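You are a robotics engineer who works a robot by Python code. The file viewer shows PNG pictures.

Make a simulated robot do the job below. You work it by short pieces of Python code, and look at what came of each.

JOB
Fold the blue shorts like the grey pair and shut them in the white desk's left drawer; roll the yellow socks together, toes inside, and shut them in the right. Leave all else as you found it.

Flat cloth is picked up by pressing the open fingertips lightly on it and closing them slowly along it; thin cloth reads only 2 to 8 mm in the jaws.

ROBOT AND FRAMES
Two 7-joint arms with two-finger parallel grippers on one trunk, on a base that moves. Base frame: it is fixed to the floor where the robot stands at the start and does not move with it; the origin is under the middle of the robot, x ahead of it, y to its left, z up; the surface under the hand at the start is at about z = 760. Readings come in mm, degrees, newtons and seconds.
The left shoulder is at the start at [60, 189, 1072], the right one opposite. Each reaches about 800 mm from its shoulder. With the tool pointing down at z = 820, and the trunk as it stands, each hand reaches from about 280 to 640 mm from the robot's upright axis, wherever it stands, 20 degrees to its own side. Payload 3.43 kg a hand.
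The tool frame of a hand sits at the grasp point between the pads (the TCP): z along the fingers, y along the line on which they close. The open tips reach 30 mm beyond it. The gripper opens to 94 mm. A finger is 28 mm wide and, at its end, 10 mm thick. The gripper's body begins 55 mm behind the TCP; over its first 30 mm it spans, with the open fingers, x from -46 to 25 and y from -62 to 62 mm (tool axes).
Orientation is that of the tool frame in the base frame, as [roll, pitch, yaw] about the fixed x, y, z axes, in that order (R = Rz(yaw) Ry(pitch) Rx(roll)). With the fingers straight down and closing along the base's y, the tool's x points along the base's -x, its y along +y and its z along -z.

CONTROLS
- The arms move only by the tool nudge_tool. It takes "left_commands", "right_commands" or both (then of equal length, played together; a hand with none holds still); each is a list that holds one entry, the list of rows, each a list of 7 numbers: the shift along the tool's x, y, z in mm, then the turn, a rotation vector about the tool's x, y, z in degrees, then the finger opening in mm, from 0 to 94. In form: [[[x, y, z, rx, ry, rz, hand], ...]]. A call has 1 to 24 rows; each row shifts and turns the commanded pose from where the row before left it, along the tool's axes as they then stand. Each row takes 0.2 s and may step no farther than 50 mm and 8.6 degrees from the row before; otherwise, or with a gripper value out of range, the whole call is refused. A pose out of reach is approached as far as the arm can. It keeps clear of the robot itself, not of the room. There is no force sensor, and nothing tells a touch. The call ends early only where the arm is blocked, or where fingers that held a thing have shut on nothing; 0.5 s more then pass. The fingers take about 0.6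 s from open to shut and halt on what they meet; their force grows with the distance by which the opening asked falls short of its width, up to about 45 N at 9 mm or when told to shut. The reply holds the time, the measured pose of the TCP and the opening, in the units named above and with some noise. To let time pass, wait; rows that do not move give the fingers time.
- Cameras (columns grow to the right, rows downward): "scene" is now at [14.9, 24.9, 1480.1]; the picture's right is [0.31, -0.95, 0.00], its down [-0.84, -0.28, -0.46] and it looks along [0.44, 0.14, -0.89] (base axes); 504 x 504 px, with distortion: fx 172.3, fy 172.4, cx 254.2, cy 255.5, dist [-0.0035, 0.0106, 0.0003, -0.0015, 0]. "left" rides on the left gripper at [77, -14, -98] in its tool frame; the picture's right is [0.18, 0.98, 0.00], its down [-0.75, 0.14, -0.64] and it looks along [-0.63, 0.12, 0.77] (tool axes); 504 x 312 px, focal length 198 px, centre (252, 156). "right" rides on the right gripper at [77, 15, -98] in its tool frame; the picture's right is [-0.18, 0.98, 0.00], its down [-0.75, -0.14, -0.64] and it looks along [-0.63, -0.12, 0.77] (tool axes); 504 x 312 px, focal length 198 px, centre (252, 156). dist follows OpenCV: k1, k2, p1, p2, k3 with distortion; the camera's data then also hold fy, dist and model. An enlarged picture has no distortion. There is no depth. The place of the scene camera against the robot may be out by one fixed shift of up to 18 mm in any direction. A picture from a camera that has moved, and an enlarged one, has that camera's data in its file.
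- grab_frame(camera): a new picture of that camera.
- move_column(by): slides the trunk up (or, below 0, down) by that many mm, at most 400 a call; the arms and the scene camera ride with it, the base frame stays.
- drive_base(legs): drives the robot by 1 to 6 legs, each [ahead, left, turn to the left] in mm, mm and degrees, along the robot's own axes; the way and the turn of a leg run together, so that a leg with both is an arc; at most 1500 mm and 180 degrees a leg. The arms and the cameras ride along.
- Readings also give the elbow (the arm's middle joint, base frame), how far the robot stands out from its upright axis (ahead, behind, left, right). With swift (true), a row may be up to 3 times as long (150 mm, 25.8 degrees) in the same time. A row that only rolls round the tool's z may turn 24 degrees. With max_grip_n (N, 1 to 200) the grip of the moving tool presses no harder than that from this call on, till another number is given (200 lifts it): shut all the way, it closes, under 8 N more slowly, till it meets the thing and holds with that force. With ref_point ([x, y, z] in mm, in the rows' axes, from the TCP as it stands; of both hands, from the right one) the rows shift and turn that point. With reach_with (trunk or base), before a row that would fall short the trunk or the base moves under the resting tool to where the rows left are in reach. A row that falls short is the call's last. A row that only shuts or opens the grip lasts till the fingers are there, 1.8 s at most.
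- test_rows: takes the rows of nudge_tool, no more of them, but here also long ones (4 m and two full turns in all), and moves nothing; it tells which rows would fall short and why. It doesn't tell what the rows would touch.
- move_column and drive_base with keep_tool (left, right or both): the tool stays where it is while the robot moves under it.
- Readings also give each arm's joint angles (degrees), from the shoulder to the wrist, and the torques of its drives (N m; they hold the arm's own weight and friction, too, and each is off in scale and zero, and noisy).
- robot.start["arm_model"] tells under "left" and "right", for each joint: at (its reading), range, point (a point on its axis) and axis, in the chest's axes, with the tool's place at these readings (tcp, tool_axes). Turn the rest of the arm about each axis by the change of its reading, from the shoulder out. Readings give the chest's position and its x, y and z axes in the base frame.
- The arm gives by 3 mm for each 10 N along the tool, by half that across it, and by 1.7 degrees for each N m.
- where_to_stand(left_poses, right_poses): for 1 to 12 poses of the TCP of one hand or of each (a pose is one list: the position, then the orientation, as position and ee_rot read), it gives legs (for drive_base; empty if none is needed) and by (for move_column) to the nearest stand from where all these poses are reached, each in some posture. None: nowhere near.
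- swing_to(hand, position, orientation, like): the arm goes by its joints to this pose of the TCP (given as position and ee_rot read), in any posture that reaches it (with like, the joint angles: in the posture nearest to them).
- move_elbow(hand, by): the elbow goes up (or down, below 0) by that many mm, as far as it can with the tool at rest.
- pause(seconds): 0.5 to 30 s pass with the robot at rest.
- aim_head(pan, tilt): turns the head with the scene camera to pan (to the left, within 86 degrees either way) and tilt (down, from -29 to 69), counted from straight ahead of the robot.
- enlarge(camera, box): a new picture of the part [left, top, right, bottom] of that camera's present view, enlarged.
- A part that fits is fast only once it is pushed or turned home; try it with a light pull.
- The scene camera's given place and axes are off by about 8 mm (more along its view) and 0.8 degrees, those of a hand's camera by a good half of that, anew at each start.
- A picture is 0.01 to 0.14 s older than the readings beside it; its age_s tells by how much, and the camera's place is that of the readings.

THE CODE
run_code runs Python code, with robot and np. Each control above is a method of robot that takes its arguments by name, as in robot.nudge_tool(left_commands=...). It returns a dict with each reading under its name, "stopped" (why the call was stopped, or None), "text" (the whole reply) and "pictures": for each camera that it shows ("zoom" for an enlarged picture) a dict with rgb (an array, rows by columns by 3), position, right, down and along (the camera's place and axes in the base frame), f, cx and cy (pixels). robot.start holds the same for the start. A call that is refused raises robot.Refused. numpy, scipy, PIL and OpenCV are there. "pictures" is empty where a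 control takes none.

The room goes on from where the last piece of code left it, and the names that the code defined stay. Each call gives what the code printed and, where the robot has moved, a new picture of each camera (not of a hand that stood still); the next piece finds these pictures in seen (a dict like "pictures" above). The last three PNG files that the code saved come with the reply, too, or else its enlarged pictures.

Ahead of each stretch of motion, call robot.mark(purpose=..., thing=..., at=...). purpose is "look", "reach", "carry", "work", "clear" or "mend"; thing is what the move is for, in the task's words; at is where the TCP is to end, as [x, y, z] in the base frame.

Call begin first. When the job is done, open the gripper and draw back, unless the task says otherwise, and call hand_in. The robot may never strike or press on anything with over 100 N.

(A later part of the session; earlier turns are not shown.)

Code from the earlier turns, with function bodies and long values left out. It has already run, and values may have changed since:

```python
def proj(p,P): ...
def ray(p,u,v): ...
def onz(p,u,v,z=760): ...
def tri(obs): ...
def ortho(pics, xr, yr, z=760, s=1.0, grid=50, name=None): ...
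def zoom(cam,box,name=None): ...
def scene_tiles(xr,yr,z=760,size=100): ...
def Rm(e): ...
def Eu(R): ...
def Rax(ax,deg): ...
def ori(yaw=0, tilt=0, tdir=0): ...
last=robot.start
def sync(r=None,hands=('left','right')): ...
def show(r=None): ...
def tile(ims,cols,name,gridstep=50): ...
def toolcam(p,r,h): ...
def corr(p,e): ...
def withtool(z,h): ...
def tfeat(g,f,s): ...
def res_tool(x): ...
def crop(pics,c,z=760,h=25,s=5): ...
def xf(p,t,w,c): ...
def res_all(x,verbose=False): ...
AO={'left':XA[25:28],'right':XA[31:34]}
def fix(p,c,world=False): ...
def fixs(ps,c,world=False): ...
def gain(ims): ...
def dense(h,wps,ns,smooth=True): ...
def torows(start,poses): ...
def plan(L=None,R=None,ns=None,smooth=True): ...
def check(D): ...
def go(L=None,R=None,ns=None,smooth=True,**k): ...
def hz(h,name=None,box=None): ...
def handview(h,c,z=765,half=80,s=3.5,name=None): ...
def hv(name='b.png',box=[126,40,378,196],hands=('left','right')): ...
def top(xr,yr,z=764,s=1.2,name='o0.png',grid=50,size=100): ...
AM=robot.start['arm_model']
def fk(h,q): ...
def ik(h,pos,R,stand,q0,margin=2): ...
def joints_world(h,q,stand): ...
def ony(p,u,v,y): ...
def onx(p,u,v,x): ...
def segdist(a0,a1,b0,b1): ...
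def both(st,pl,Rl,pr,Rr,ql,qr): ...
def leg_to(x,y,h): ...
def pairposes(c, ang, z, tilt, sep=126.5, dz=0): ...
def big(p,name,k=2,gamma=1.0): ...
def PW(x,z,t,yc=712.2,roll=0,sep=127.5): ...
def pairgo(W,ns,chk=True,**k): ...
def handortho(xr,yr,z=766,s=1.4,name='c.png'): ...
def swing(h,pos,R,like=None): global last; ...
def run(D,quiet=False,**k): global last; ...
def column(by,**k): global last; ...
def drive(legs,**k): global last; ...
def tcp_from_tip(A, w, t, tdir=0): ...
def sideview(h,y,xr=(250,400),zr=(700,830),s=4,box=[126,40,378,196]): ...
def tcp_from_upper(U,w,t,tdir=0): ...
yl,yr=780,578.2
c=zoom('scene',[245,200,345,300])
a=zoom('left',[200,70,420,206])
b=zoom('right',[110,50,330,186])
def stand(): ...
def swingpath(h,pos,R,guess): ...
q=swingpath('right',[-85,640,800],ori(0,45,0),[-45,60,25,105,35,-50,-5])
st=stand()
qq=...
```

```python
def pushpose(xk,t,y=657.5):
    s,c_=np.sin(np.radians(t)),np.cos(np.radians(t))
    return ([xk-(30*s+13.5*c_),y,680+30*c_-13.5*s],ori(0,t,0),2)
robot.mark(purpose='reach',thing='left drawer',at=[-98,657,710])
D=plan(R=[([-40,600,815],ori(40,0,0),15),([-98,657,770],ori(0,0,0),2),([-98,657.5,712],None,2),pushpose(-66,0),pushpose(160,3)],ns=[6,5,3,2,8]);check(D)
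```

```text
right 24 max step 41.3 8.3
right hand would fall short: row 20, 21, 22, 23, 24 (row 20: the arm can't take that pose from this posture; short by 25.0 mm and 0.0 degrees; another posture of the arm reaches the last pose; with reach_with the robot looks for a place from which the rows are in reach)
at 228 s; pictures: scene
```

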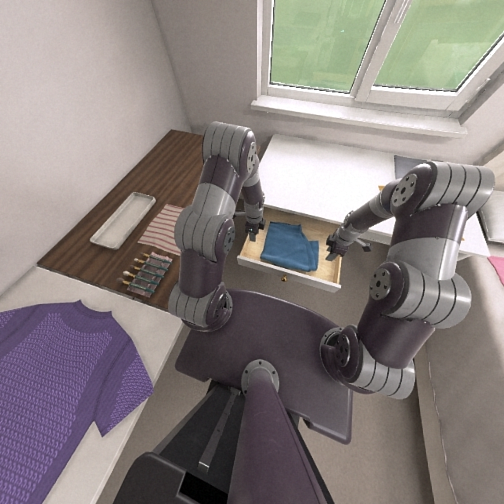

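```python
go(L=[([20,870,900],ori(-45,0,0),60),([0,870,940],ori(-10,0,0),60)],R=[([-30,590,858],ori(45,0,0),15),([-95,657,865],ori(0,0,0),2)],ns=[6,6],quiet=True)
column(-100)
D=plan(R=[([-96,657.5,712],ori(0,-3,0),2),pushpose(-64,-2),pushpose(170,8)],ns=[3,2,10]);check(D)
a=zoom('right',[150,20,350,164],'a.png');print(onx(fix(a,'right'),250,150,-62))
```

```text
t 233.8 stopped None base [-384.1, 674.3, -0.3] chest z 993.2 out [430.0, 260.0, 260.0, 280.0]
  left [-0.1, 870.1, 839.7] [-179.8, 0.1, 169.9] w 59.8 | cmd [ -0.1 870.1 839.7] 
     q [2.2, 20.2, 8.6, 122.2, 0.3, 29.0, -12.3] tau [-0.45, -9.08, -7.0, -3.37, -0.05, -0.03, 0.01]
  right [-95.1, 657.9, 765.6] [-179.7, -0.1, 179.8] w 2.0 | cmd [-95.1 657.9 765.6] 
     q [-37.8, 26.2, 16.3, 126.1, -0.8, 11.6, 38.5] tau [0.11, -9.87, -6.31, -2.24, 0.07, -0.08, 0.04]
right 15 max step 32.7 1.0
every row is in reach
[-62.   648.75 581.94]
at 234 s; pictures: scene, right, left, a.png
```

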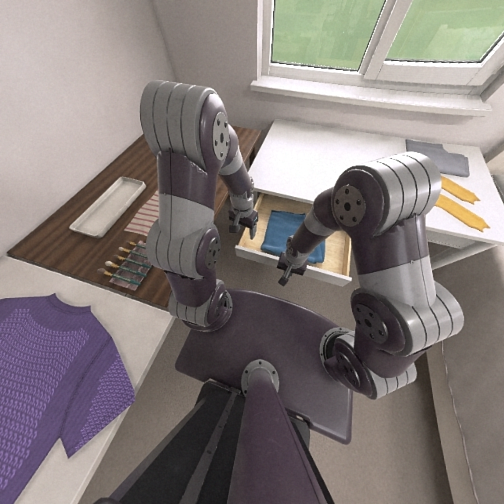

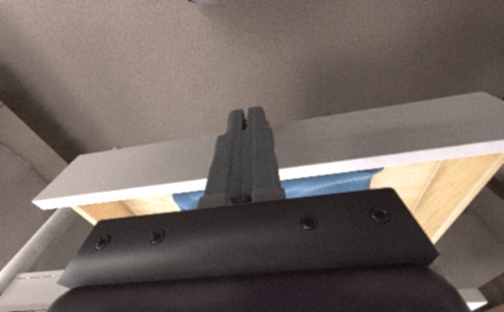

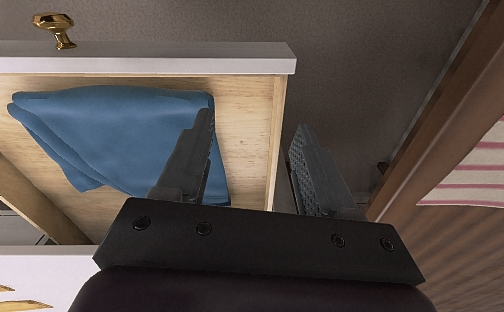

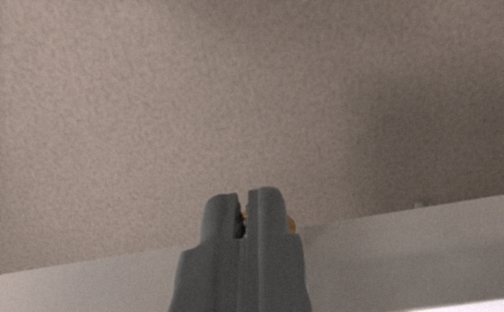

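```python
robot.mark(purpose='work',thing='left drawer',at=[150,658,707])
go(R=[([-96,658.5,712],ori(0,-3,0),2),pushpose(-64,-2,658.5),pushpose(200,12,658.5)],ns=[3,2,11])
a=zoom('right',[150,20,350,164],'a.png')
c=zoom('scene',[225,150,385,310],'c.png')
```

```text
t 237.7 stopped None base [-384.1, 674.4, -0.3] chest z 993.2 out [600.0, 260.0, 260.0, 270.0]
  left [0.0, 870.3, 839.2] [-179.8, 0.1, 169.9] w 59.8 | cmd [ -0.1 870.1 839.7] 
     q [2.2, 20.1, 8.6, 122.3, 0.3, 28.8, -12.3] tau [0.09, -8.76, -7.59, -3.28, -0.02, 0.08, 0.05]
  right [181.3, 659.2, 706.3] [179.8, 12.0, -179.9] w 2.0 | cmd [180.6 658.5 706.5] 
     q [-21.1, 62.1, 4.8, 74.6, -8.9, 27.4, 28.2] tau [-0.21, -17.11, -9.79, -4.39, -0.18, -0.27, 0.1]
at 238 s; pictures: scene, right, a.png, c.png
```

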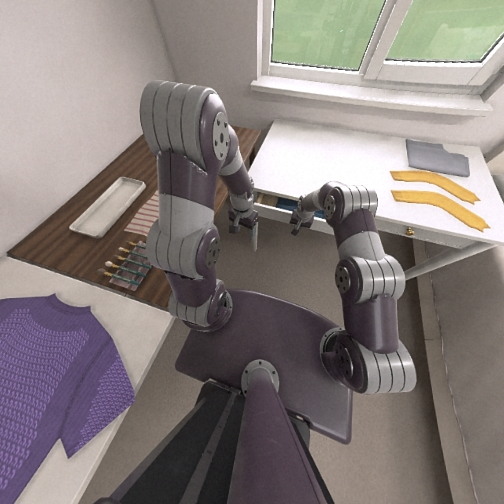

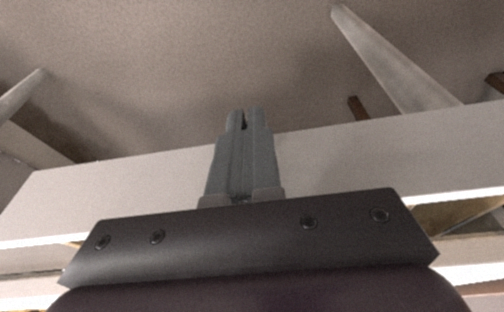

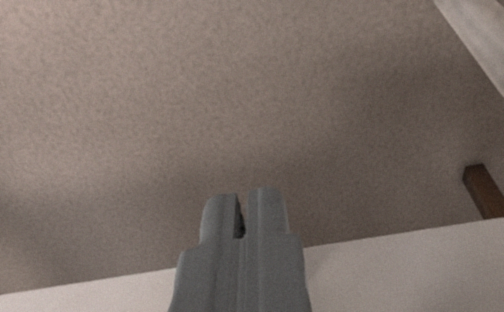

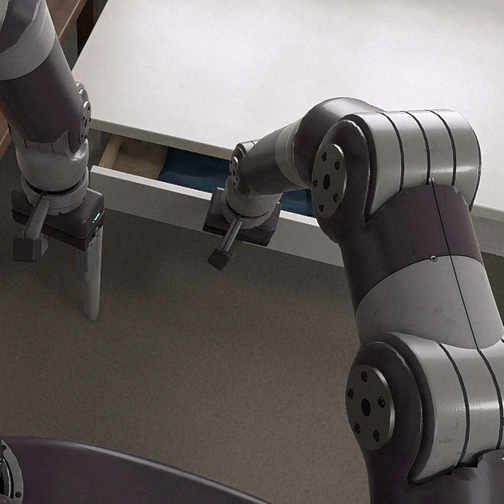

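```python
robot.mark(purpose='work',thing='left drawer',at=[295,658,702])
go(R=[pushpose(275,26,658.5),pushpose(308,27,658.5),pushpose(321,27,658.5)],ns=[4,3,3])
a=zoom('left',[0,60,250,215],'a.png')
c=zoom('scene',[225,150,385,310],'c.png')
```

```text
t 239.8 stopped None base [-384.1, 674.3, -0.3] chest z 993.2 out [710.0, 260.0, 260.0, 270.0]
  left [0.4, 869.9, 839.4] [-179.8, 0.1, 169.9] w 59.8 | cmd [ -0.1 870.1 839.7] 
     q [2.2, 20.1, 8.6, 122.4, 0.3, 28.8, -12.3] tau [-0.08, -9.28, -7.45, -3.06, -0.03, 0.09, 0.05]
  right [294.8, 659.5, 700.3] [179.7, 26.9, 180.0] w 2.0 | cmd [295.4 658.5 700.6] 
     q [-18.8, 79.7, -1.9, 49.6, -17.4, 27.8, 32.1] tau [1.31, -19.76, -12.44, -6.96, -0.38, -1.07, 0.05]
at 240 s; pictures: scene, right, a.png, c.png
```

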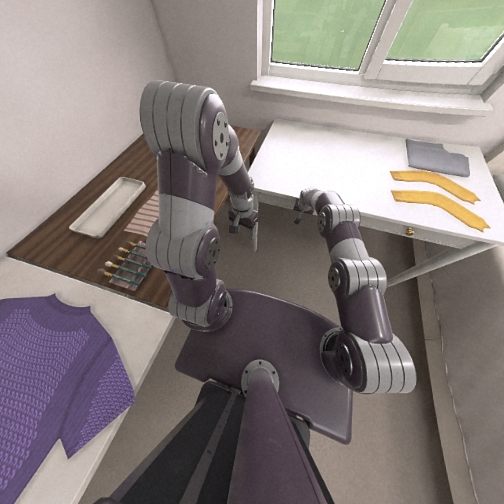

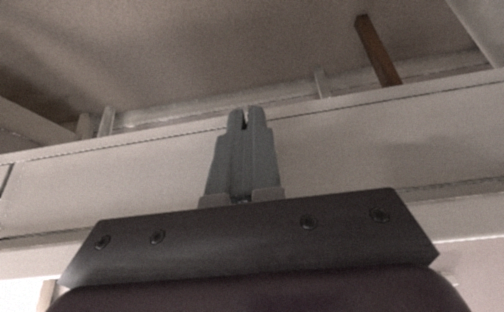

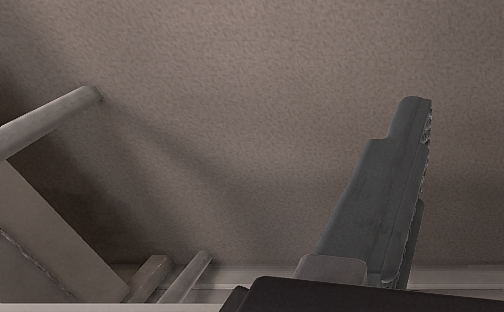

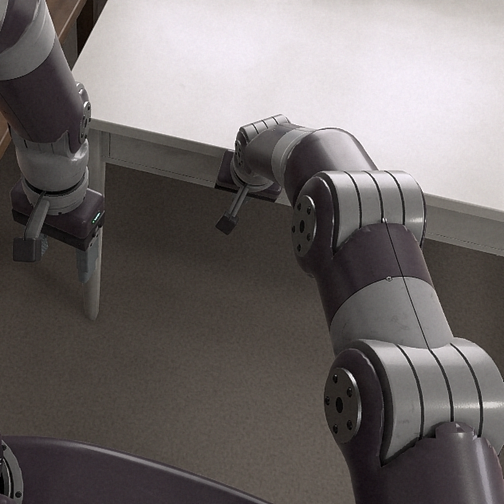

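```python
robot.mark(purpose='clear',thing='left drawer',at=[120,520,860])
go(R=[([245,655,730],ori(0,22,0),10)],ns=[3],quiet=True)
a=zoom('right',[0,60,200,260]);
go(R=[([170,600,820],ori(0,10,0),40),([90,500,870],ori(0,0,0),60)],L=[(None,None,None),([20,870,870],ori(0,0,0),60)],ns=[4,4])
k2=zoom('scene',[260,170,344,254]);big(k2,'c.png');big(a,'a.png')
print(proj(fix(k2,'scene'),[[320.8,656.9,686.7],[355,911,725],[355,911,643.5]])*2)
```

```text
t 243.3 stopped None base [-384.1, 674.4, -0.3] chest z 993.2 out [530.0, 260.0, 260.0, 260.0]
  left [21.0, 869.3, 869.1] [-180.0, -0.1, -180.0] w 59.8 | cmd [ 20. 870. 870.] 
     q [1.9, 20.0, 5.5, 117.7, -0.1, 36.8, -1.5] tau [-0.34, -10.17, -7.34, -3.24, 0.01, -0.06, -0.03]
  right [91.3, 499.4, 868.4] [179.7, 0.0, -179.9] w 59.8 | cmd [ 90. 500. 870.] 
     q [-2.5, 29.6, 5.9, 99.3, 0.5, 45.1, 1.9] tau [-0.5, -12.32, -8.89, -4.85, -0.07, 0.04, 0.1]
[[520.63 469.68]
 [  2.88 226.66]
 [ -1.26 359.46]]
at 243 s; pictures: scene, right, left, c.png, a.png
```

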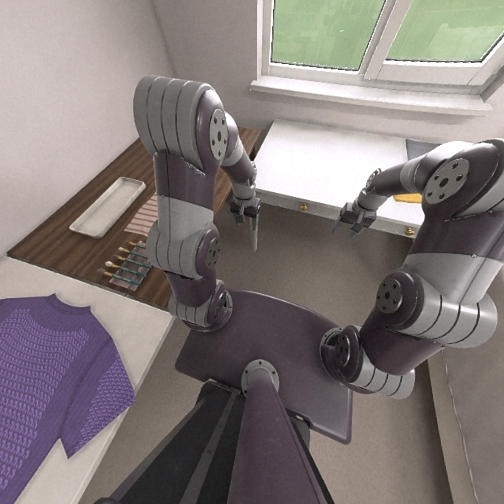

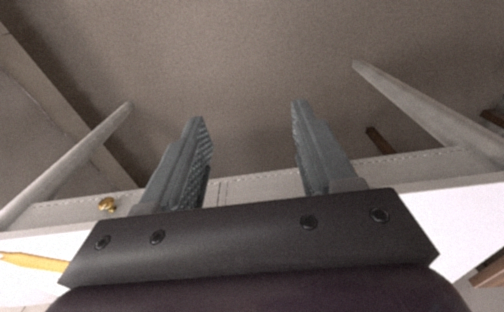

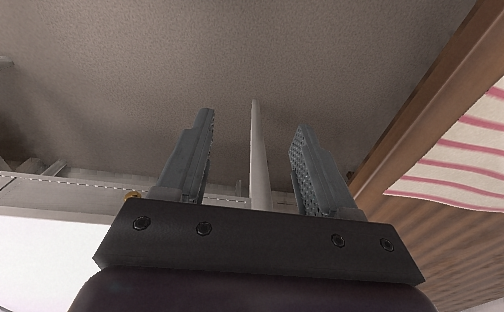

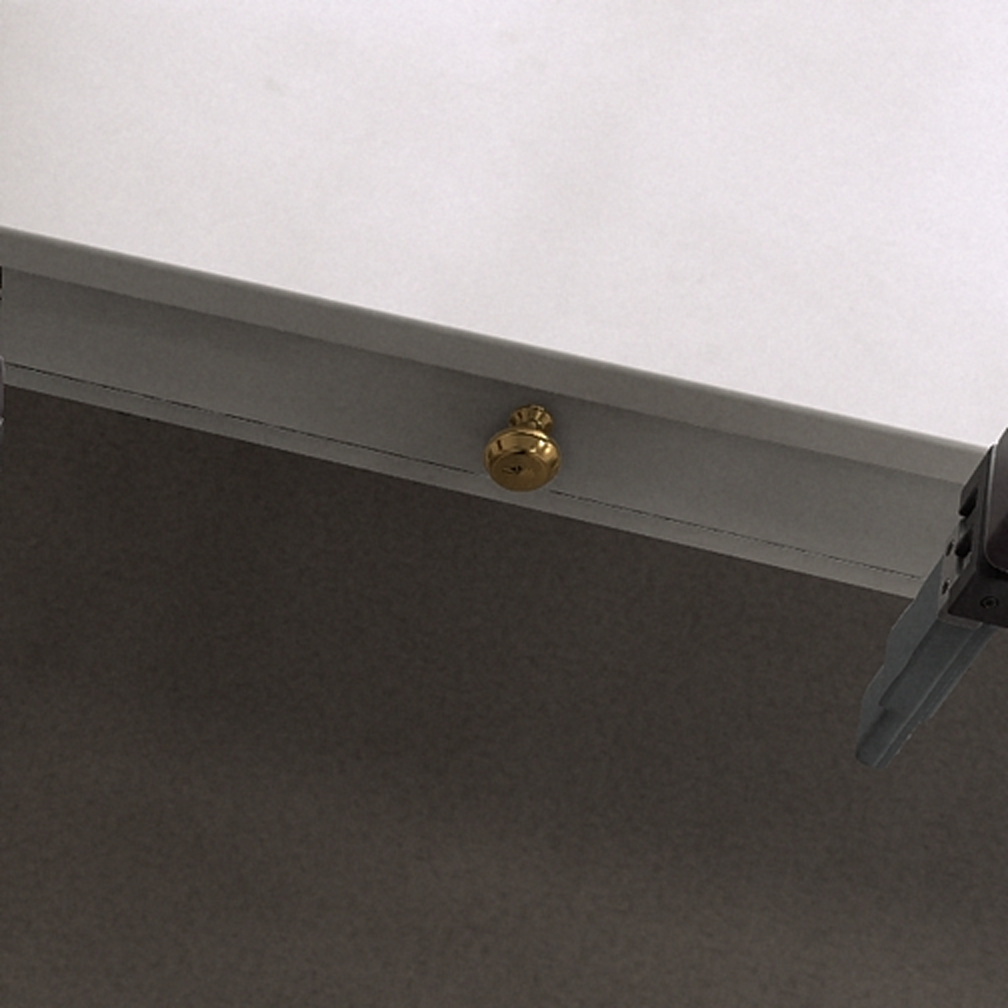

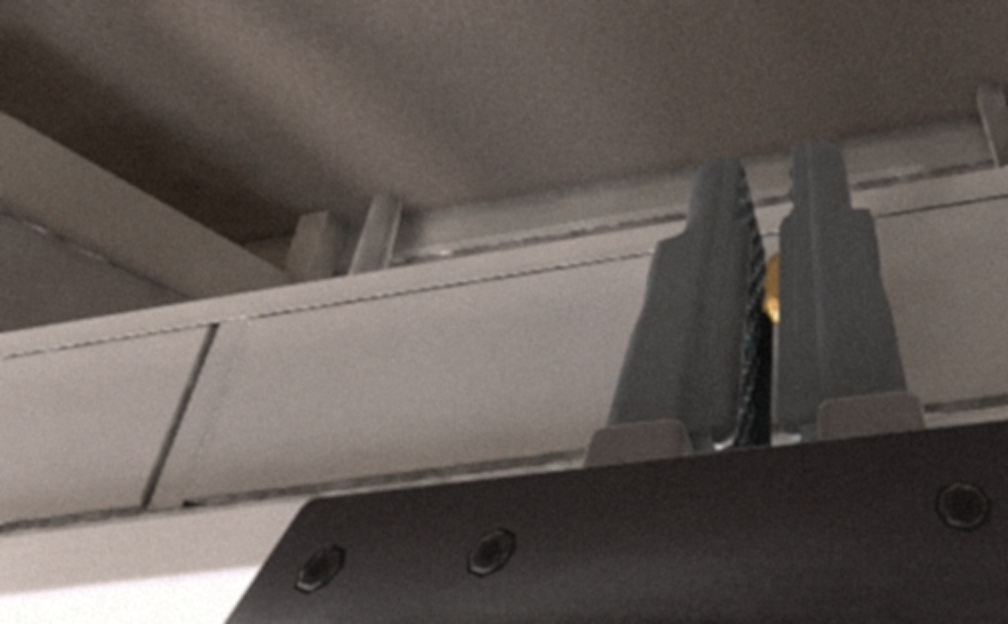

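```python
robot.mark(purpose='reach',thing='yellow socks',at=[410,200,960])
column(90);drive([leg_to(10,15,0)])
T7=top((300,780),(-230,330),z=764,s=1.8,name='o0.png')
```

```text
t 245.0 stopped None base [-384.1, 674.3, -0.3] chest z 1082.2 out [530.0, 260.0, 260.0, 260.0]
  left [21.0, 869.2, 958.4] [179.9, -0.1, -180.0] w 59.8 | cmd [ 21.  869.2 958.4] 
     q [1.9, 20.0, 5.3, 117.9, -0.1, 36.8, -1.5] tau [-0.31, -9.87, -8.08, -3.46, 0.02, 0.1, 0.04]
  right [91.4, 499.1, 957.7] [179.8, -0.1, -179.9] w 59.8 | cmd [ 91.4 499.1 957.7] 
     q [-2.5, 29.6, 5.9, 99.2, 0.3, 45.2, 1.9] tau [-0.38, -13.0, -9.01, -4.51, -0.06, 0.01, 0.08]
t 248.9 stopped None base [11.1, 17.7, -0.1] chest z 1082.3 out [530.0, 260.0, 260.0, 260.0]
  left [417.5, 217.4, 959.4] [179.8, -0.1, -179.8] w 59.8 | cmd [417.5 217.4 959.4] 
     q [1.8, 19.8, 5.3, 118.0, -0.2, 36.8, -1.5] tau [0.11, -9.44, -7.74, -3.66, -0.04, 0.05, -0.01]
  right [489.1, -152.2, 958.2] [179.6, -0.1, -179.7] w 59.8 | cmd [ 489.1 -152.2  958.2] 
     q [-2.6, 29.4, 5.8, 99.4, 0.4, 45.2, 2.0] tau [-0.6, -12.55, -8.74, -4.83, 0.0, 0.01, 0.1]
at 249 s; pictures: scene, right, left, o0.png
```

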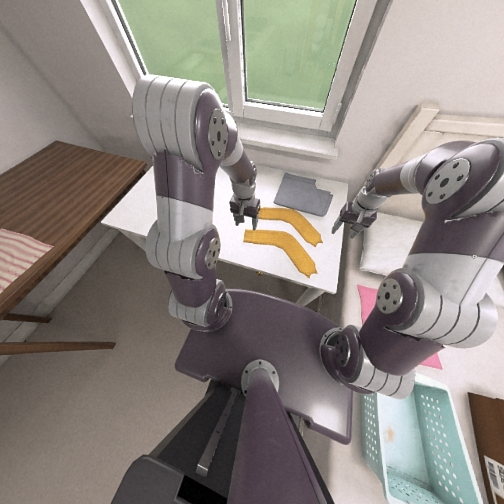

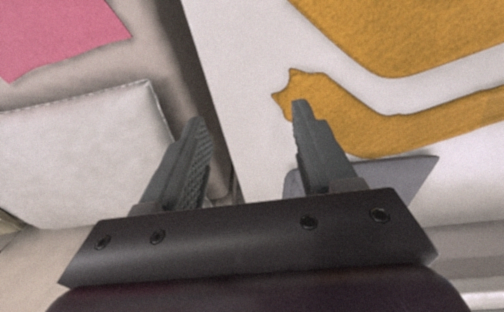

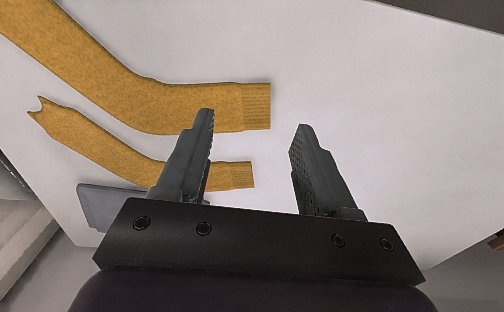

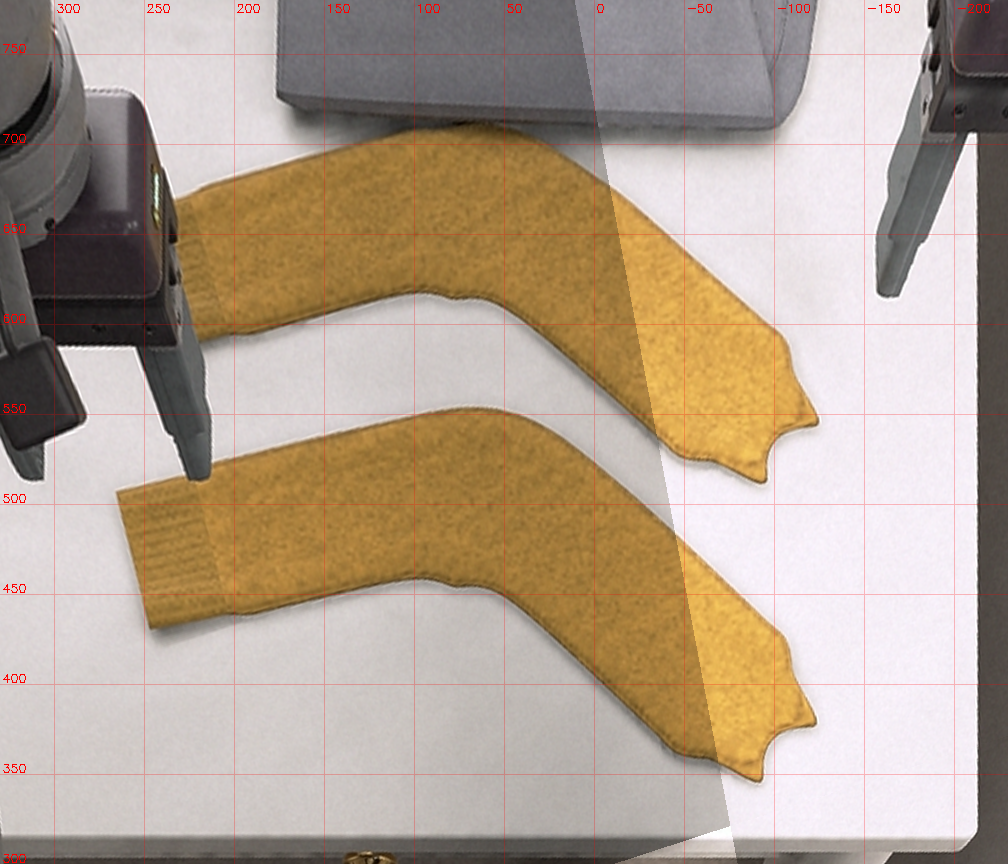

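```python
show()
top((300,800),(-220,330),z=765,s=2,name='socks_top.png')
```

```text
t 248.9 stopped None base [11.1, 17.7, -0.1] chest z 1082.3 out [530.0, 260.0, 260.0, 260.0]
  left [417.5, 217.4, 959.4] [179.8, -0.1, -179.8] w 59.8 | cmd [417.5 217.4 959.4] 
     q [1.8, 19.8, 5.3, 118.0, -0.2, 36.8, -1.5] tau [0.11, -9.44, -7.74, -3.66, -0.04, 0.05, -0.01]
  right [489.1, -152.2, 958.2] [179.6, -0.1, -179.7] w 59.8 | cmd [ 489.1 -152.2  958.2] 
     q [-2.6, 29.4, 5.8, 99.4, 0.4, 45.2, 2.0] tau [-0.6, -12.55, -8.74, -4.83, 0.0, 0.01, 0.1]
at 249 s; pictures: socks_top.png
```

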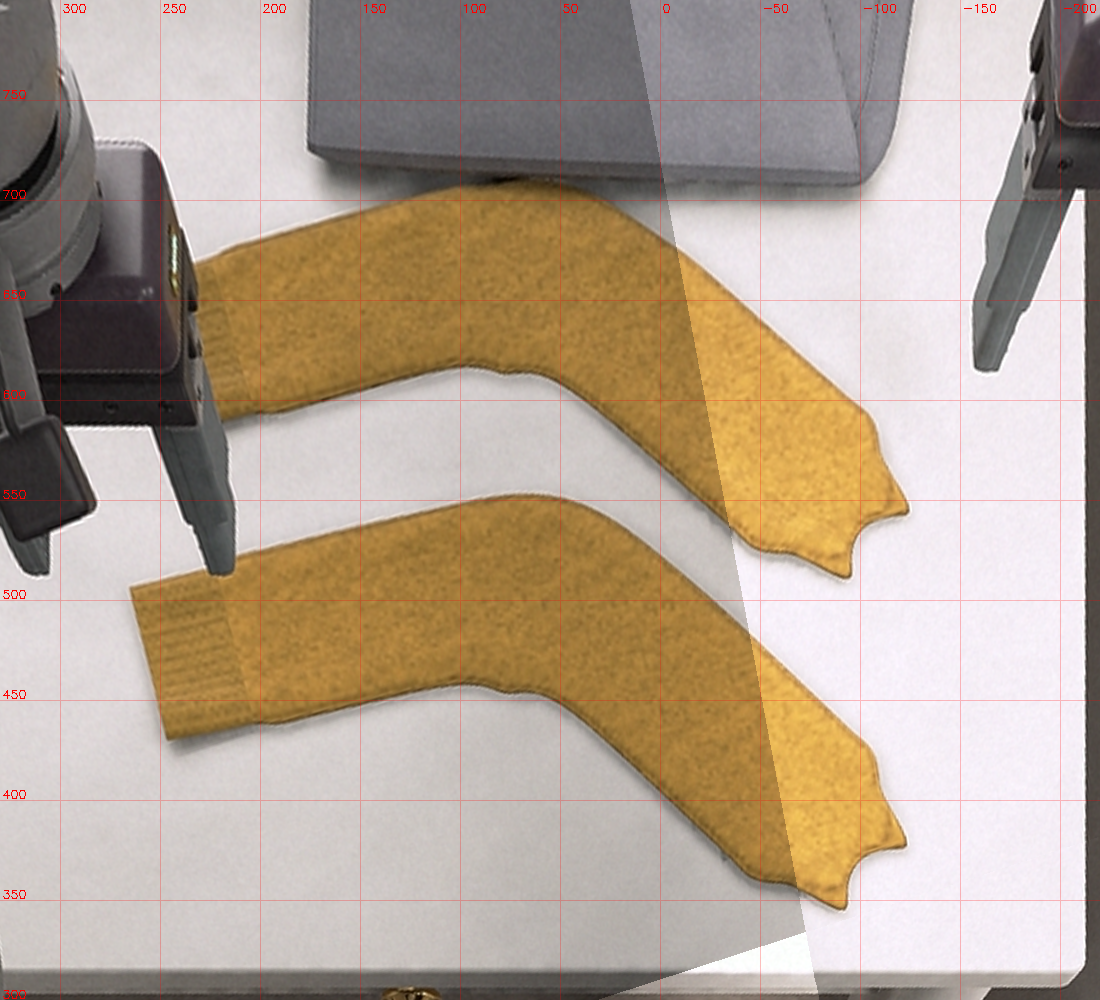

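```python
print(AO)
print(np.array(AM['left']['range']))
def hvec(a): return np.array([np.cos(np.radians(a)),np.sin(np.radians(a)),0])
EL=np.array([594,198,0.]);nL=11; ER=np.array([523,-63,0.]);nR=-12
shL=np.array([-155.5,0,0]);shR=np.array([-165.5,2,0])
for cz in (1082,1030,980):
    st=(11.1,17.7,-0.1,cz); print('cz',cz)
    for h,E,n,sh,yw in (('left',EL,nL,shL,nL-90),('right',ER,nR,shR,nR+90)):
        q=np.array(last[h+'_joint angles'])
        for name,U,w,t in (('grasp',E+22*hvec(n)+[0,0,762],44,4),('lift',E+22*hvec(n)+[-40,0,850],6,15),('mid',E+sh+22*hvec(n)+[45,0,850],6,20),('lay',E+sh+22*hvec(n)+[0,0,772],6,30)):
            p=tcp_from_upper(U,w,t,n);q,e=ik(h,p,ori(yw,t,n),st,q);print(' ',h,name,p.round(),q.round(),round(e,1))
```

```text
{'left': array([-3.  , -2.63, -0.74]), 'right': array([3.08, 2.21, 0.99])}
[[-129.  129.]
 [ -18.  155.]
 [ -26.   95.]
 [   2.  147.]
 [-164.  164.]
 [-115.   55.]
 [-172.  172.]]
cz 1082
  left grasp [592. 198. 790.] [ -1.  66.   0.  73.  -1.  36. -77.] 0.0
  left lift [565. 200. 878.] [ -2.  45.   4.  95.  -9.  22. -69.] 0.0
  left mid [492. 200. 877.] [ -3.  18.  38.  98. -33.   9. -44.] 0.0
  left lay [443. 199. 796.] [ -5.  27.  44. 108.  17. -29. -90.] 0.0
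  right grasp [521. -63. 790.] [-15.  54.  10.  86.  -4.  26. -60.] 0.0
  right lift [494. -65. 878.] [-18.  31.  18. 101. -25.  18. -38.] 0.0
  right mid [411. -63. 877.] [-25.  -1.  59.  97. -51.  15.  -5.] 0.0
  right lay [362. -62. 796.] [ -35.  -12.   93.   84. -108.   22.   62.] 0.0
cz 1030
  left grasp [592. 198. 790.] [ -1.  60.  -1.  76.  -1.  41. -77.] 0.0
  left lift [565. 200. 878.] [ -2.  39.   2.  96.  -7.  29. -71.] 0.0
  left mid [492. 200. 877.] [ -3.  23.  13. 113. -23.  12. -54.] 0.0
  left lay [443. 199. 796.] [ -5.  29.  22. 126.  18. -27. -92.] 0.0
  right grasp [521. -63. 790.] [-15.  47.   9.  89.  -3.  31. -61.] 0.0
  right lift [494. -65. 878.] [-18.  28.  11. 105. -18.  24. -45.] 0.0
  right mid [411. -63. 877.] [-25.   3.  37. 111. -43.  17. -13.] 0.0
  right lay [362. -62. 796.] [-35. -16.  80.  98. -99.  22.  52.] 0.0
cz 980
  left grasp [592. 198. 790.] [ -1.  55.  -2.  77.  -1.  46. -77.] 0.0
  left lift [565. 200. 878.] [ -2.  35.  -1.  95.  -6.  36. -73.] 0.0
  left mid [492. 200. 877.] [ -3.  20.   5. 116. -14.  20. -64.] 0.0
  left lay [443. 199. 796.] [ -5. -16.  72.  94. -85.   8.  10.] 0.0
  right grasp [521. -63. 790.] [-15.  42.   7.  91.  -3.  37. -61.] 0.0
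  right lift [494. -65. 878.] [-18.  24.   7. 105. -14.  32. -49.] 0.0
  right mid [411. -63. 877.] [-25.   6.  18. 121. -32.  22. -25.] 0.0
  right lay [362. -62. 796.] [-35. -16.  65. 110. -89.  21.  42.] 0.0
at 249 s; pictures: none, as the robot has not moved
```

```python
strokes=[((375,-92),47,(440,-22),47),((400,-65),47,(470,10),47),((440,-22),47,(500,55),60),((478,25),65,(500,120),95),((503,85),100,(483,200),104),((490,160),104,(470,250),104)]
def simstroke(h,st,T0=55,T1=-55,cam=-90,verbose=True):
    q=np.array(last[h+'_joint angles']);out=[]
    for a,da,b,db in strokes:
        Q=[];E=[]
        for f in list(np.linspace(0,1,9)):
            d=da+(db-da)*f;p=np.r_[np.array(a)*(1-f)+np.array(b)*f,805+30*np.sin(np.pi*f)]
            q,e=ik(h,p,ori(d+cam,T0+(T1-T0)*f,d),st,q);Q.append(q);E.append(e)
        Q=np.array(Q);out.append((Q,E))
        if verbose: print('   ',Q[0].round(),Q[-1].round(),'err',np.round(E,0)[[0,1,4,7,8]],'dq',np.abs(np.diff(Q,axis=0)).max().round())
        for f in np.linspace(1,0,5):
            q,e=ik(h,np.r_[b,840],ori(db+cam,T0+(T1-T0)*f,db),st,q)
    return out
for bx in (11,-100):
  for cz in (1082,1020):
    st=(bx,17.7,0,cz);print(st);simstroke('left',st)
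```

```text
(11, 17.7, 0, 1082)
    [-64.  71. -12. 103. -62.  53.  72.] [-15.  71. -12. 100.  55.  53. -71.] err [44.  1.  0. 19. 62.] dq 32.0
    [-59.  71. -12. 104. -65.  53.  72.] [-11.  72. -12.  97.  51.  53. -71.] err [36.  0.  0. 31. 74.] dq 33.0
    [-52.  71. -12. 104. -71.  53.  72.] [ -3.  72. -12.  96.  55.  53. -69.] err [26.  0.  0. 27. 67.] dq 31.0
    [-42.  72. -12. 100. -63.  53.  69.] [ 10.  71. -12. 105.  76.  53. -72.] err [44.  9.  0.  0. 19.] dq 29.0
    [-30.  72. -12.  95. -46.  53.  72.] [ 22.  70. -12. 110.  75.  53. -76.] err [89. 45.  0.  0. 18.] dq 38.0
    [-22.  71. -12. 100. -49.  53.  74.] [ 28.  70. -12. 110.  69.  53. -76.] err [71. 28.  0.  0. 25.] dq 40.0
(11, 17.7, 0, 1020)
    [-63.  61. -12. 109. -61.  53.  68.] [-15.  61. -12. 106.  55.  53. -68.] err [52. 12.  0. 30. 71.] dq 26.0
    [-59.  61. -12. 110. -64.  53.  68.] [-11.  62. -12. 104.  51.  53. -68.] err [44.  3.  0. 42. 83.] dq 27.0
    [-52.  61. -12. 111. -70.  53.  67.] [ -4.  62. -12. 103.  55.  53. -66.] err [32.  0.  0. 38. 75.] dq 25.0
    [-42.  62. -12. 106. -62.  53.  65.] [  9.  61. -12. 111.  74.  53. -67.] err [52. 19.  0.  0. 24.] dq 23.0
    [-29.  62. -12. 102. -46.  53.  70.] [ 21.  60. -12. 116.  73.  53. -71.] err [98. 56.  0.  0. 24.] dq 30.0
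    [-22.  61. -12. 107. -49.  53.  71.] [ 28.  59. -12. 116.  68.  53. -72.] err [81. 40.  0.  0. 33.] dq 31.0
(-100, 17.7, 0, 1082)
    [-52.  76. -12.  87. -66.  53.  58.] [-13.  76. -12.  81.  51.  53. -62.] err [ 47.  11.   0.  64. 103.] dq 21.0
    [-48.  77. -12.  86. -69.  53.  57.] [-10.  77. -12.  78.  49.  53. -61.] err [ 40.   5.   0.  76. 116.] dq 21.0
    [-42.  78. -12.  84. -72.  53.  54.] [ -4.  79. -12.  75.  53.  53. -57.] err [ 29.   0.   0.  72. 106.] dq 20.0
    [-34.  79. -12.  78. -64.  53.  53.] [  6.  79. -12.  79.  69.  53. -52.] err [59. 34.  0. 16. 40.] dq 18.0
    [-24.  78. -12.  77. -49.  53.  61.] [ 16.  77. -12.  85.  71.  53. -56.] err [121.  81.   0.   1.  34.] dq 22.0
    [-17.  76. -12.  81. -50.  53.  62.] [ 21.  76. -12.  87.  67.  53. -58.] err [105.  66.   0.   8.  44.] dq 21.0
(-100, 17.7, 0, 1020)
    [-52.  66. -12.  93. -65.  53.  55.] [-13.  67. -12.  88.  51.  53. -59.] err [ 52.  19.   0.  72. 110.] dq 18.0
    [-48.  67. -12.  93. -67.  53.  54.] [-10.  68. -12.  85.  49.  53. -60.] err [ 45.  13.   4.  85. 123.] dq 19.0
    [-42.  68. -12.  90. -71.  53.  51.] [ -4.  70. -12.  82.  53.  53. -55.] err [ 33.   7.  11.  80. 112.] dq 19.0
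    [-34.  70. -12.  85. -64.  53.  50.] [  6.  70. -12.  86.  68.  53. -49.] err [64. 41. 11. 23. 44.] dq 17.0
    [-24.  69. -12.  83. -49.  53.  59.] [ 16.  68. -12.  92.  69.  53. -53.] err [127.  90.   8.   8.  39.] dq 20.0
    [-17.  67. -12.  87. -50.  53.  60.] [ 21.  67. -12.  93.  66.  53. -55.] err [113.  75.   0.  16.  49.] dq 19.0
at 249 s; pictures: none, as the robot has not moved
```

```python
import time
def maxtilt(h,st,p,d,sgn,cam=-90):
    # ask for 65 deg, return achieved lean
    q0=np.array([0,70,-10,100,0,45,0.]) if h=='left' else np.array([0,70,-10,100,0,45,0.])
    q,e=ik(h,p,ori(d+cam,0,d),st,q0)
    if e>2: return -1,0
    lo=0;mq=abs(q[5])
    for t in (15,30,40,45,50,55,60,65):
        q,e=ik(h,p,ori(d+cam,sgn*t,d),st,q)
        if e>2: break
        lo=t;mq=min(mq,abs(q[5]))
    return lo,round(mq)
t0=time.time()
for st in [(11,17.7,0,1150),(11,17.7,0,1220),(80,17.7,0,1082),(80,17.7,0,1150),(80,17.7,0,1220)]:
    print(st,[(maxtilt('left',st,np.r_[a,805],da,1),maxtilt('left',st,np.r_[b,805],db,-1)) for a,da,b,db in (strokes[0],strokes[2],strokes[4],strokes[5])],round(time.time()-t0))
```

```text
(11, 17.7, 0, 1150) [((40, 19), (30, 21)), ((45, 21), (30, 25)), ((15, 24), (50, 16)), ((30, 18), (45, 14))] 1
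(11, 17.7, 0, 1220) [((40, 16), (30, 17)), ((45, 17), (30, 22)), ((15, 21), (50, 13)), ((30, 15), (45, 11))] 2
(80, 17.7, 0, 1082) [((40, 17), (40, 16)), ((45, 16), (40, 19)), ((30, 17), (50, 10)), ((30, 12), (50, 8))] 3
(80, 17.7, 0, 1150) [((40, 10), (45, 10)), ((50, 10), (40, 12)), ((30, 11), (50, 3)), ((40, 5), (50, 1))] 4
(80, 17.7, 0, 1220) [((45, 6), (45, 6)), ((50, 6), (40, 8)), ((30, 7), (65, 1)), ((40, 1), (65, 3))] 5
at 249 s; pictures: none, as the robot has not moved
```

```python
def told(h,p): return np.array(p,float)-AO[h]*[1,1,0.5]
GL=dict(h='left',E=np.array([593.,202,0]),n=11,yaw=11-90); GR=dict(h='right',E=np.array([523.,-62,0]),n=-12,yaw=-12+90)
def gp(G,U,w,t): return (told(G['h'],tcp_from_upper(U,w,t,G['n'])),ori(G['yaw'],t,G['n']),w)
for G in (GL,GR): G['U']=G['E']+22*hvec(G['n'])+[0,0,762.3]
a=gp(GL,GL['U']+[0,0,28],42,4);b=gp(GR,GR['U']+[0,0,28],42,4)
robot.mark(purpose='reach',thing='far yellow sock',at=[float(v) for v in a[0]])
go(L=[a],R=[b],ns=[10])
o=[handview('left',GL['E'][:2],z=764)[0],handview('right',GR['E'][:2],z=764)[0]];tile(o,2,'a.png',0);hv()
```

```text
t 252.2 stopped None base [10.8, 18.2, -0.1] chest z 1082.4 out [630.0, 260.0, 290.0, 270.0]
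  left [594.6, 206.4, 818.9] [176.0, 0.2, 100.9] w 42.8 | cmd [595.  204.4 819.1] 
     q [-0.5, 61.2, 2.0, 74.1, -1.0, 38.7, -77.8] tau [-0.17, -15.93, -10.11, -4.09, -0.03, -0.01, 0.0]
  right [519.4, -62.4, 819.0] [-176.1, -0.3, -102.1] w 41.8 | cmd [518.9 -64.  818.3] 
     q [-14.4, 48.4, 11.8, 88.1, -4.2, 28.2, -59.9] tau [-0.82, -15.23, -9.18, -3.81, -0.11, -0.16, 0.05]
at 252 s; pictures: scene, right, left, a.png, b.png
```

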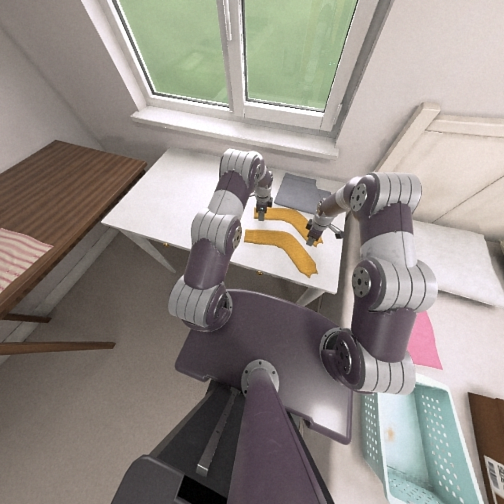

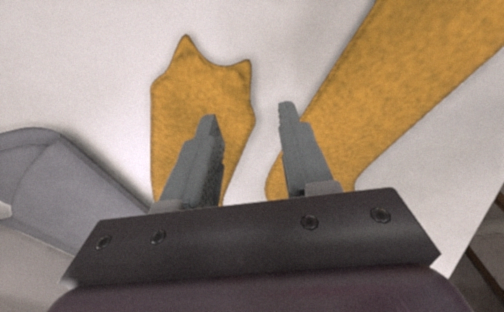

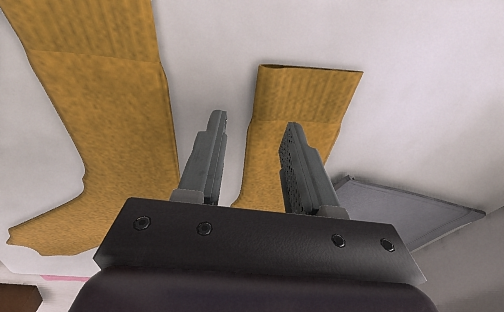

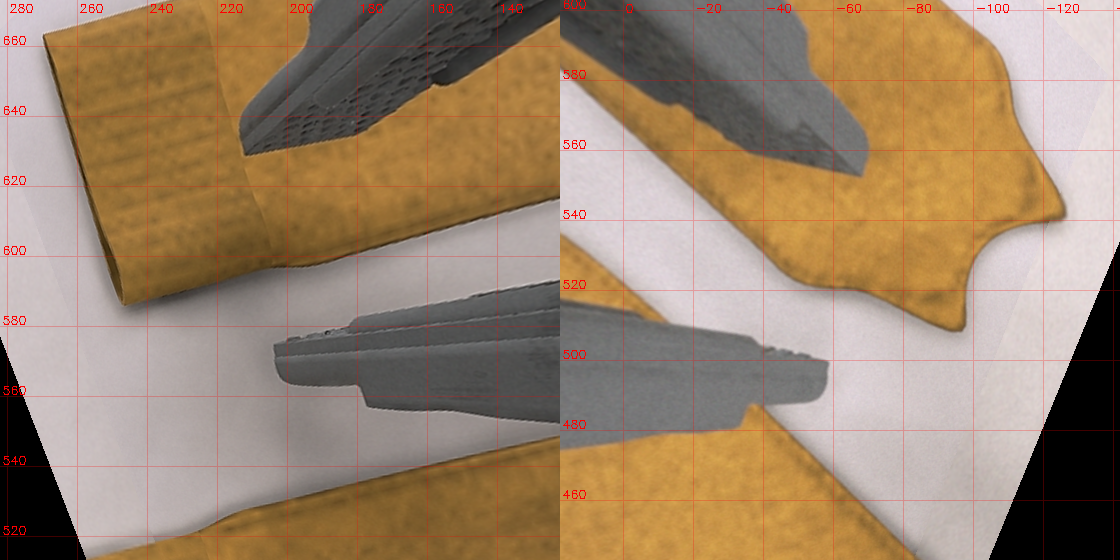

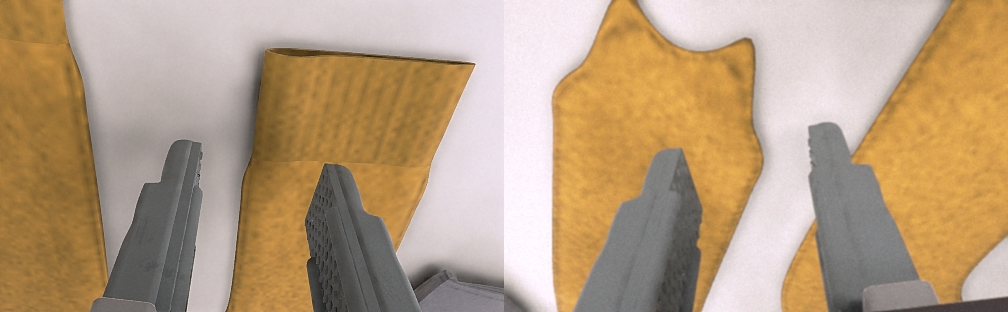

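```python
def jp(G):
    W=[gp(G,G['U'],42,4),gp(G,G['U'],20,7),gp(G,G['U'],10,10)]
    p=gp(G,G['U']+[0,0,0.5],5,12);W.append((p[0],p[1],0))
    return W
robot.mark(purpose='reach',thing='far yellow sock',at=[float(v) for v in jp(GL)[-1][0]])
go(L=jp(GL),R=jp(GR),ns=[3,5,2,2],max_grip_n=12)
hv('a.png')
```

```text
t 255.7 stopped None base [10.9, 18.1, -0.1] chest z 1082.2 out [630.0, 260.0, 290.0, 270.0]
  left [609.1, 209.0, 793.1] [168.2, 0.2, 101.0] w 2.7 | cmd [609.1 207.2 792. ] 
     q [-0.7, 62.2, 4.9, 74.9, -5.0, 26.5, -73.9] tau [0.52, -13.92, -9.16, -3.51, -0.08, -0.14, 0.0]
  right [534.2, -65.0, 792.9] [-168.2, -0.1, -102.2] w 2.4 | cmd [532.9 -67.  791.1] 
     q [-15.1, 49.8, 15.8, 87.2, -18.4, 17.5, -45.7] tau [-0.11, -14.6, -8.06, -2.94, -0.01, -0.28, 0.05]
at 256 s; pictures: scene, right, left, a.png
```

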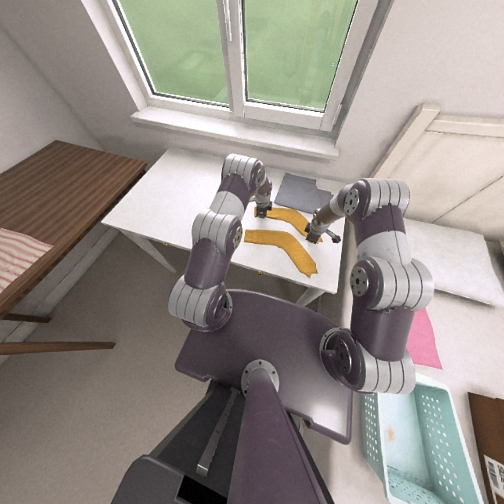

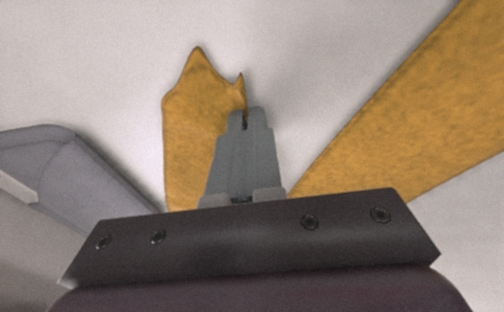

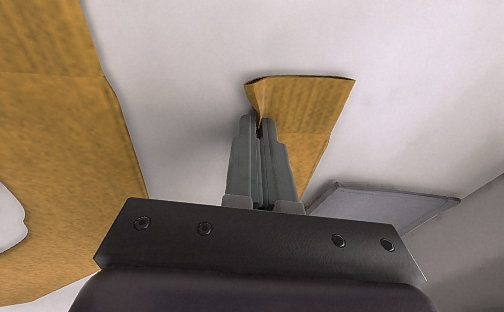

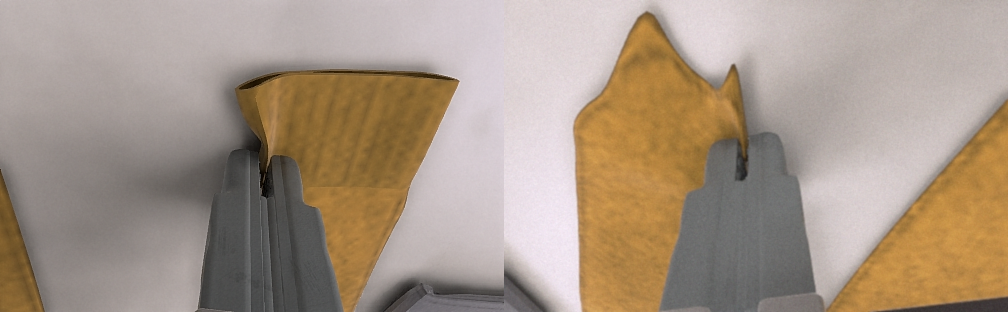

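```python
def hp(G,U,t,w=0,we=4):
    p=gp(G,U,we,t);return (p[0],p[1],w)
robot.mark(purpose='carry',thing='far yellow sock',at=[float(v) for v in hp(GL,GL['U']+[-25,-2,75],18)[0]])
go(L=[hp(GL,GL['U']+[-3,0,25],14),hp(GL,GL['U']+[-25,-2,75],18)],R=[hp(GR,GR['U']+[-3,0,25],14),hp(GR,GR['U']+[-25,2,75],18)],ns=[2,4])
top((330,800),(-200,330),z=765,s=1.6,name='a.png')
```

```text
t 257.5 stopped None base [10.8, 18.2, -0.1] chest z 1082.3 out [600.0, 260.0, 280.0, 270.0]
  left [581.6, 206.8, 864.6] [162.2, 0.1, 101.0] w 2.7 | cmd [581.6 204.7 865.6] 
     q [-1.7, 44.8, 8.8, 91.0, -12.3, 18.3, -66.1] tau [0.32, -14.76, -9.75, -3.78, -0.16, -0.37, 0.03]
  right [506.4, -62.5, 865.0] [-162.1, 0.1, -102.0] w 2.4 | cmd [505.5 -64.5 864.7] 
     q [-17.9, 30.9, 23.3, 97.6, -36.0, 15.1, -26.3] tau [-0.52, -12.65, -9.19, -3.8, -0.08, -0.23, 0.1]
at 258 s; pictures: scene, right, left, a.png
```

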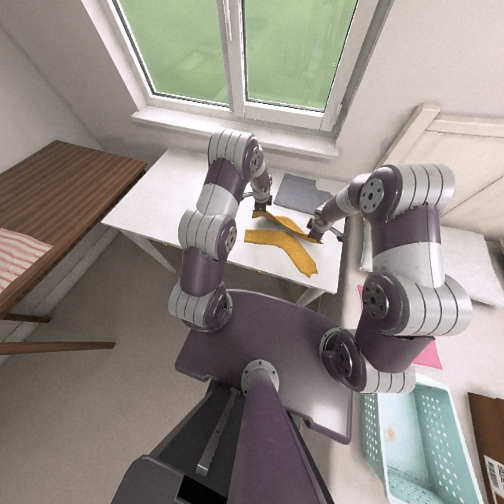

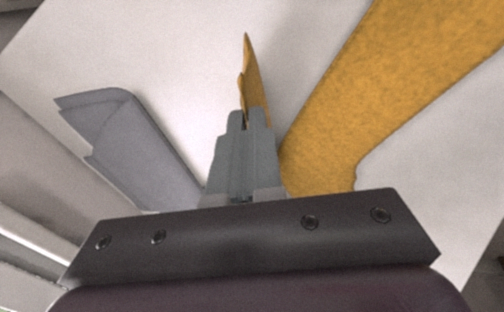

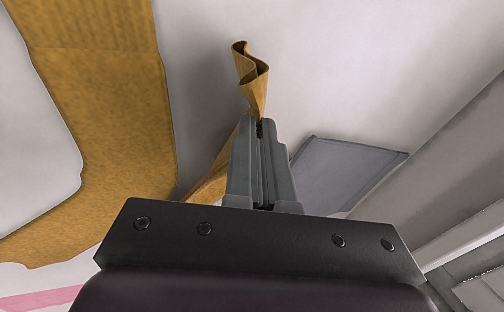

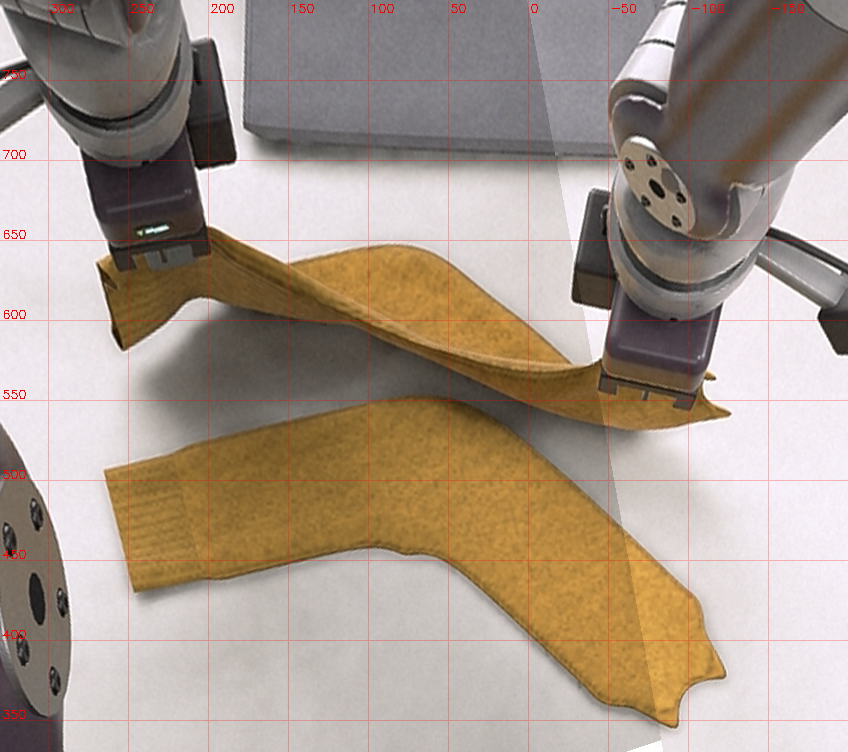

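```python
robot.mark(purpose='carry',thing='far yellow sock',at=[512,207,865])
drive([[-70,0,0]])
top((330,760),(-200,330),z=765,s=1.6,name='a.png');hv()
```

```text
t 259.4 stopped None base [-57.4, 17.0, -0.0] chest z 1082.5 out [600.0, 260.0, 280.0, 270.0]
  left [513.8, 207.1, 864.8] [162.3, 0.1, 101.0] w 2.7 | cmd [513.8 207.1 864.8] 
     q [-1.7, 44.8, 8.7, 90.9, -12.2, 18.4, -66.2] tau [-0.02, -14.99, -9.53, -3.62, -0.15, -0.39, 0.08]
  right [438.8, -62.5, 865.2] [-161.9, -0.2, -102.0] w 2.4 | cmd [438.8 -62.5 865.2] 
     q [-18.1, 30.8, 23.6, 97.3, -36.9, 15.4, -25.4] tau [-0.44, -13.41, -8.84, -3.72, -0.14, -0.22, 0.06]
at 260 s; pictures: scene, right, left, a.png, b.png
```

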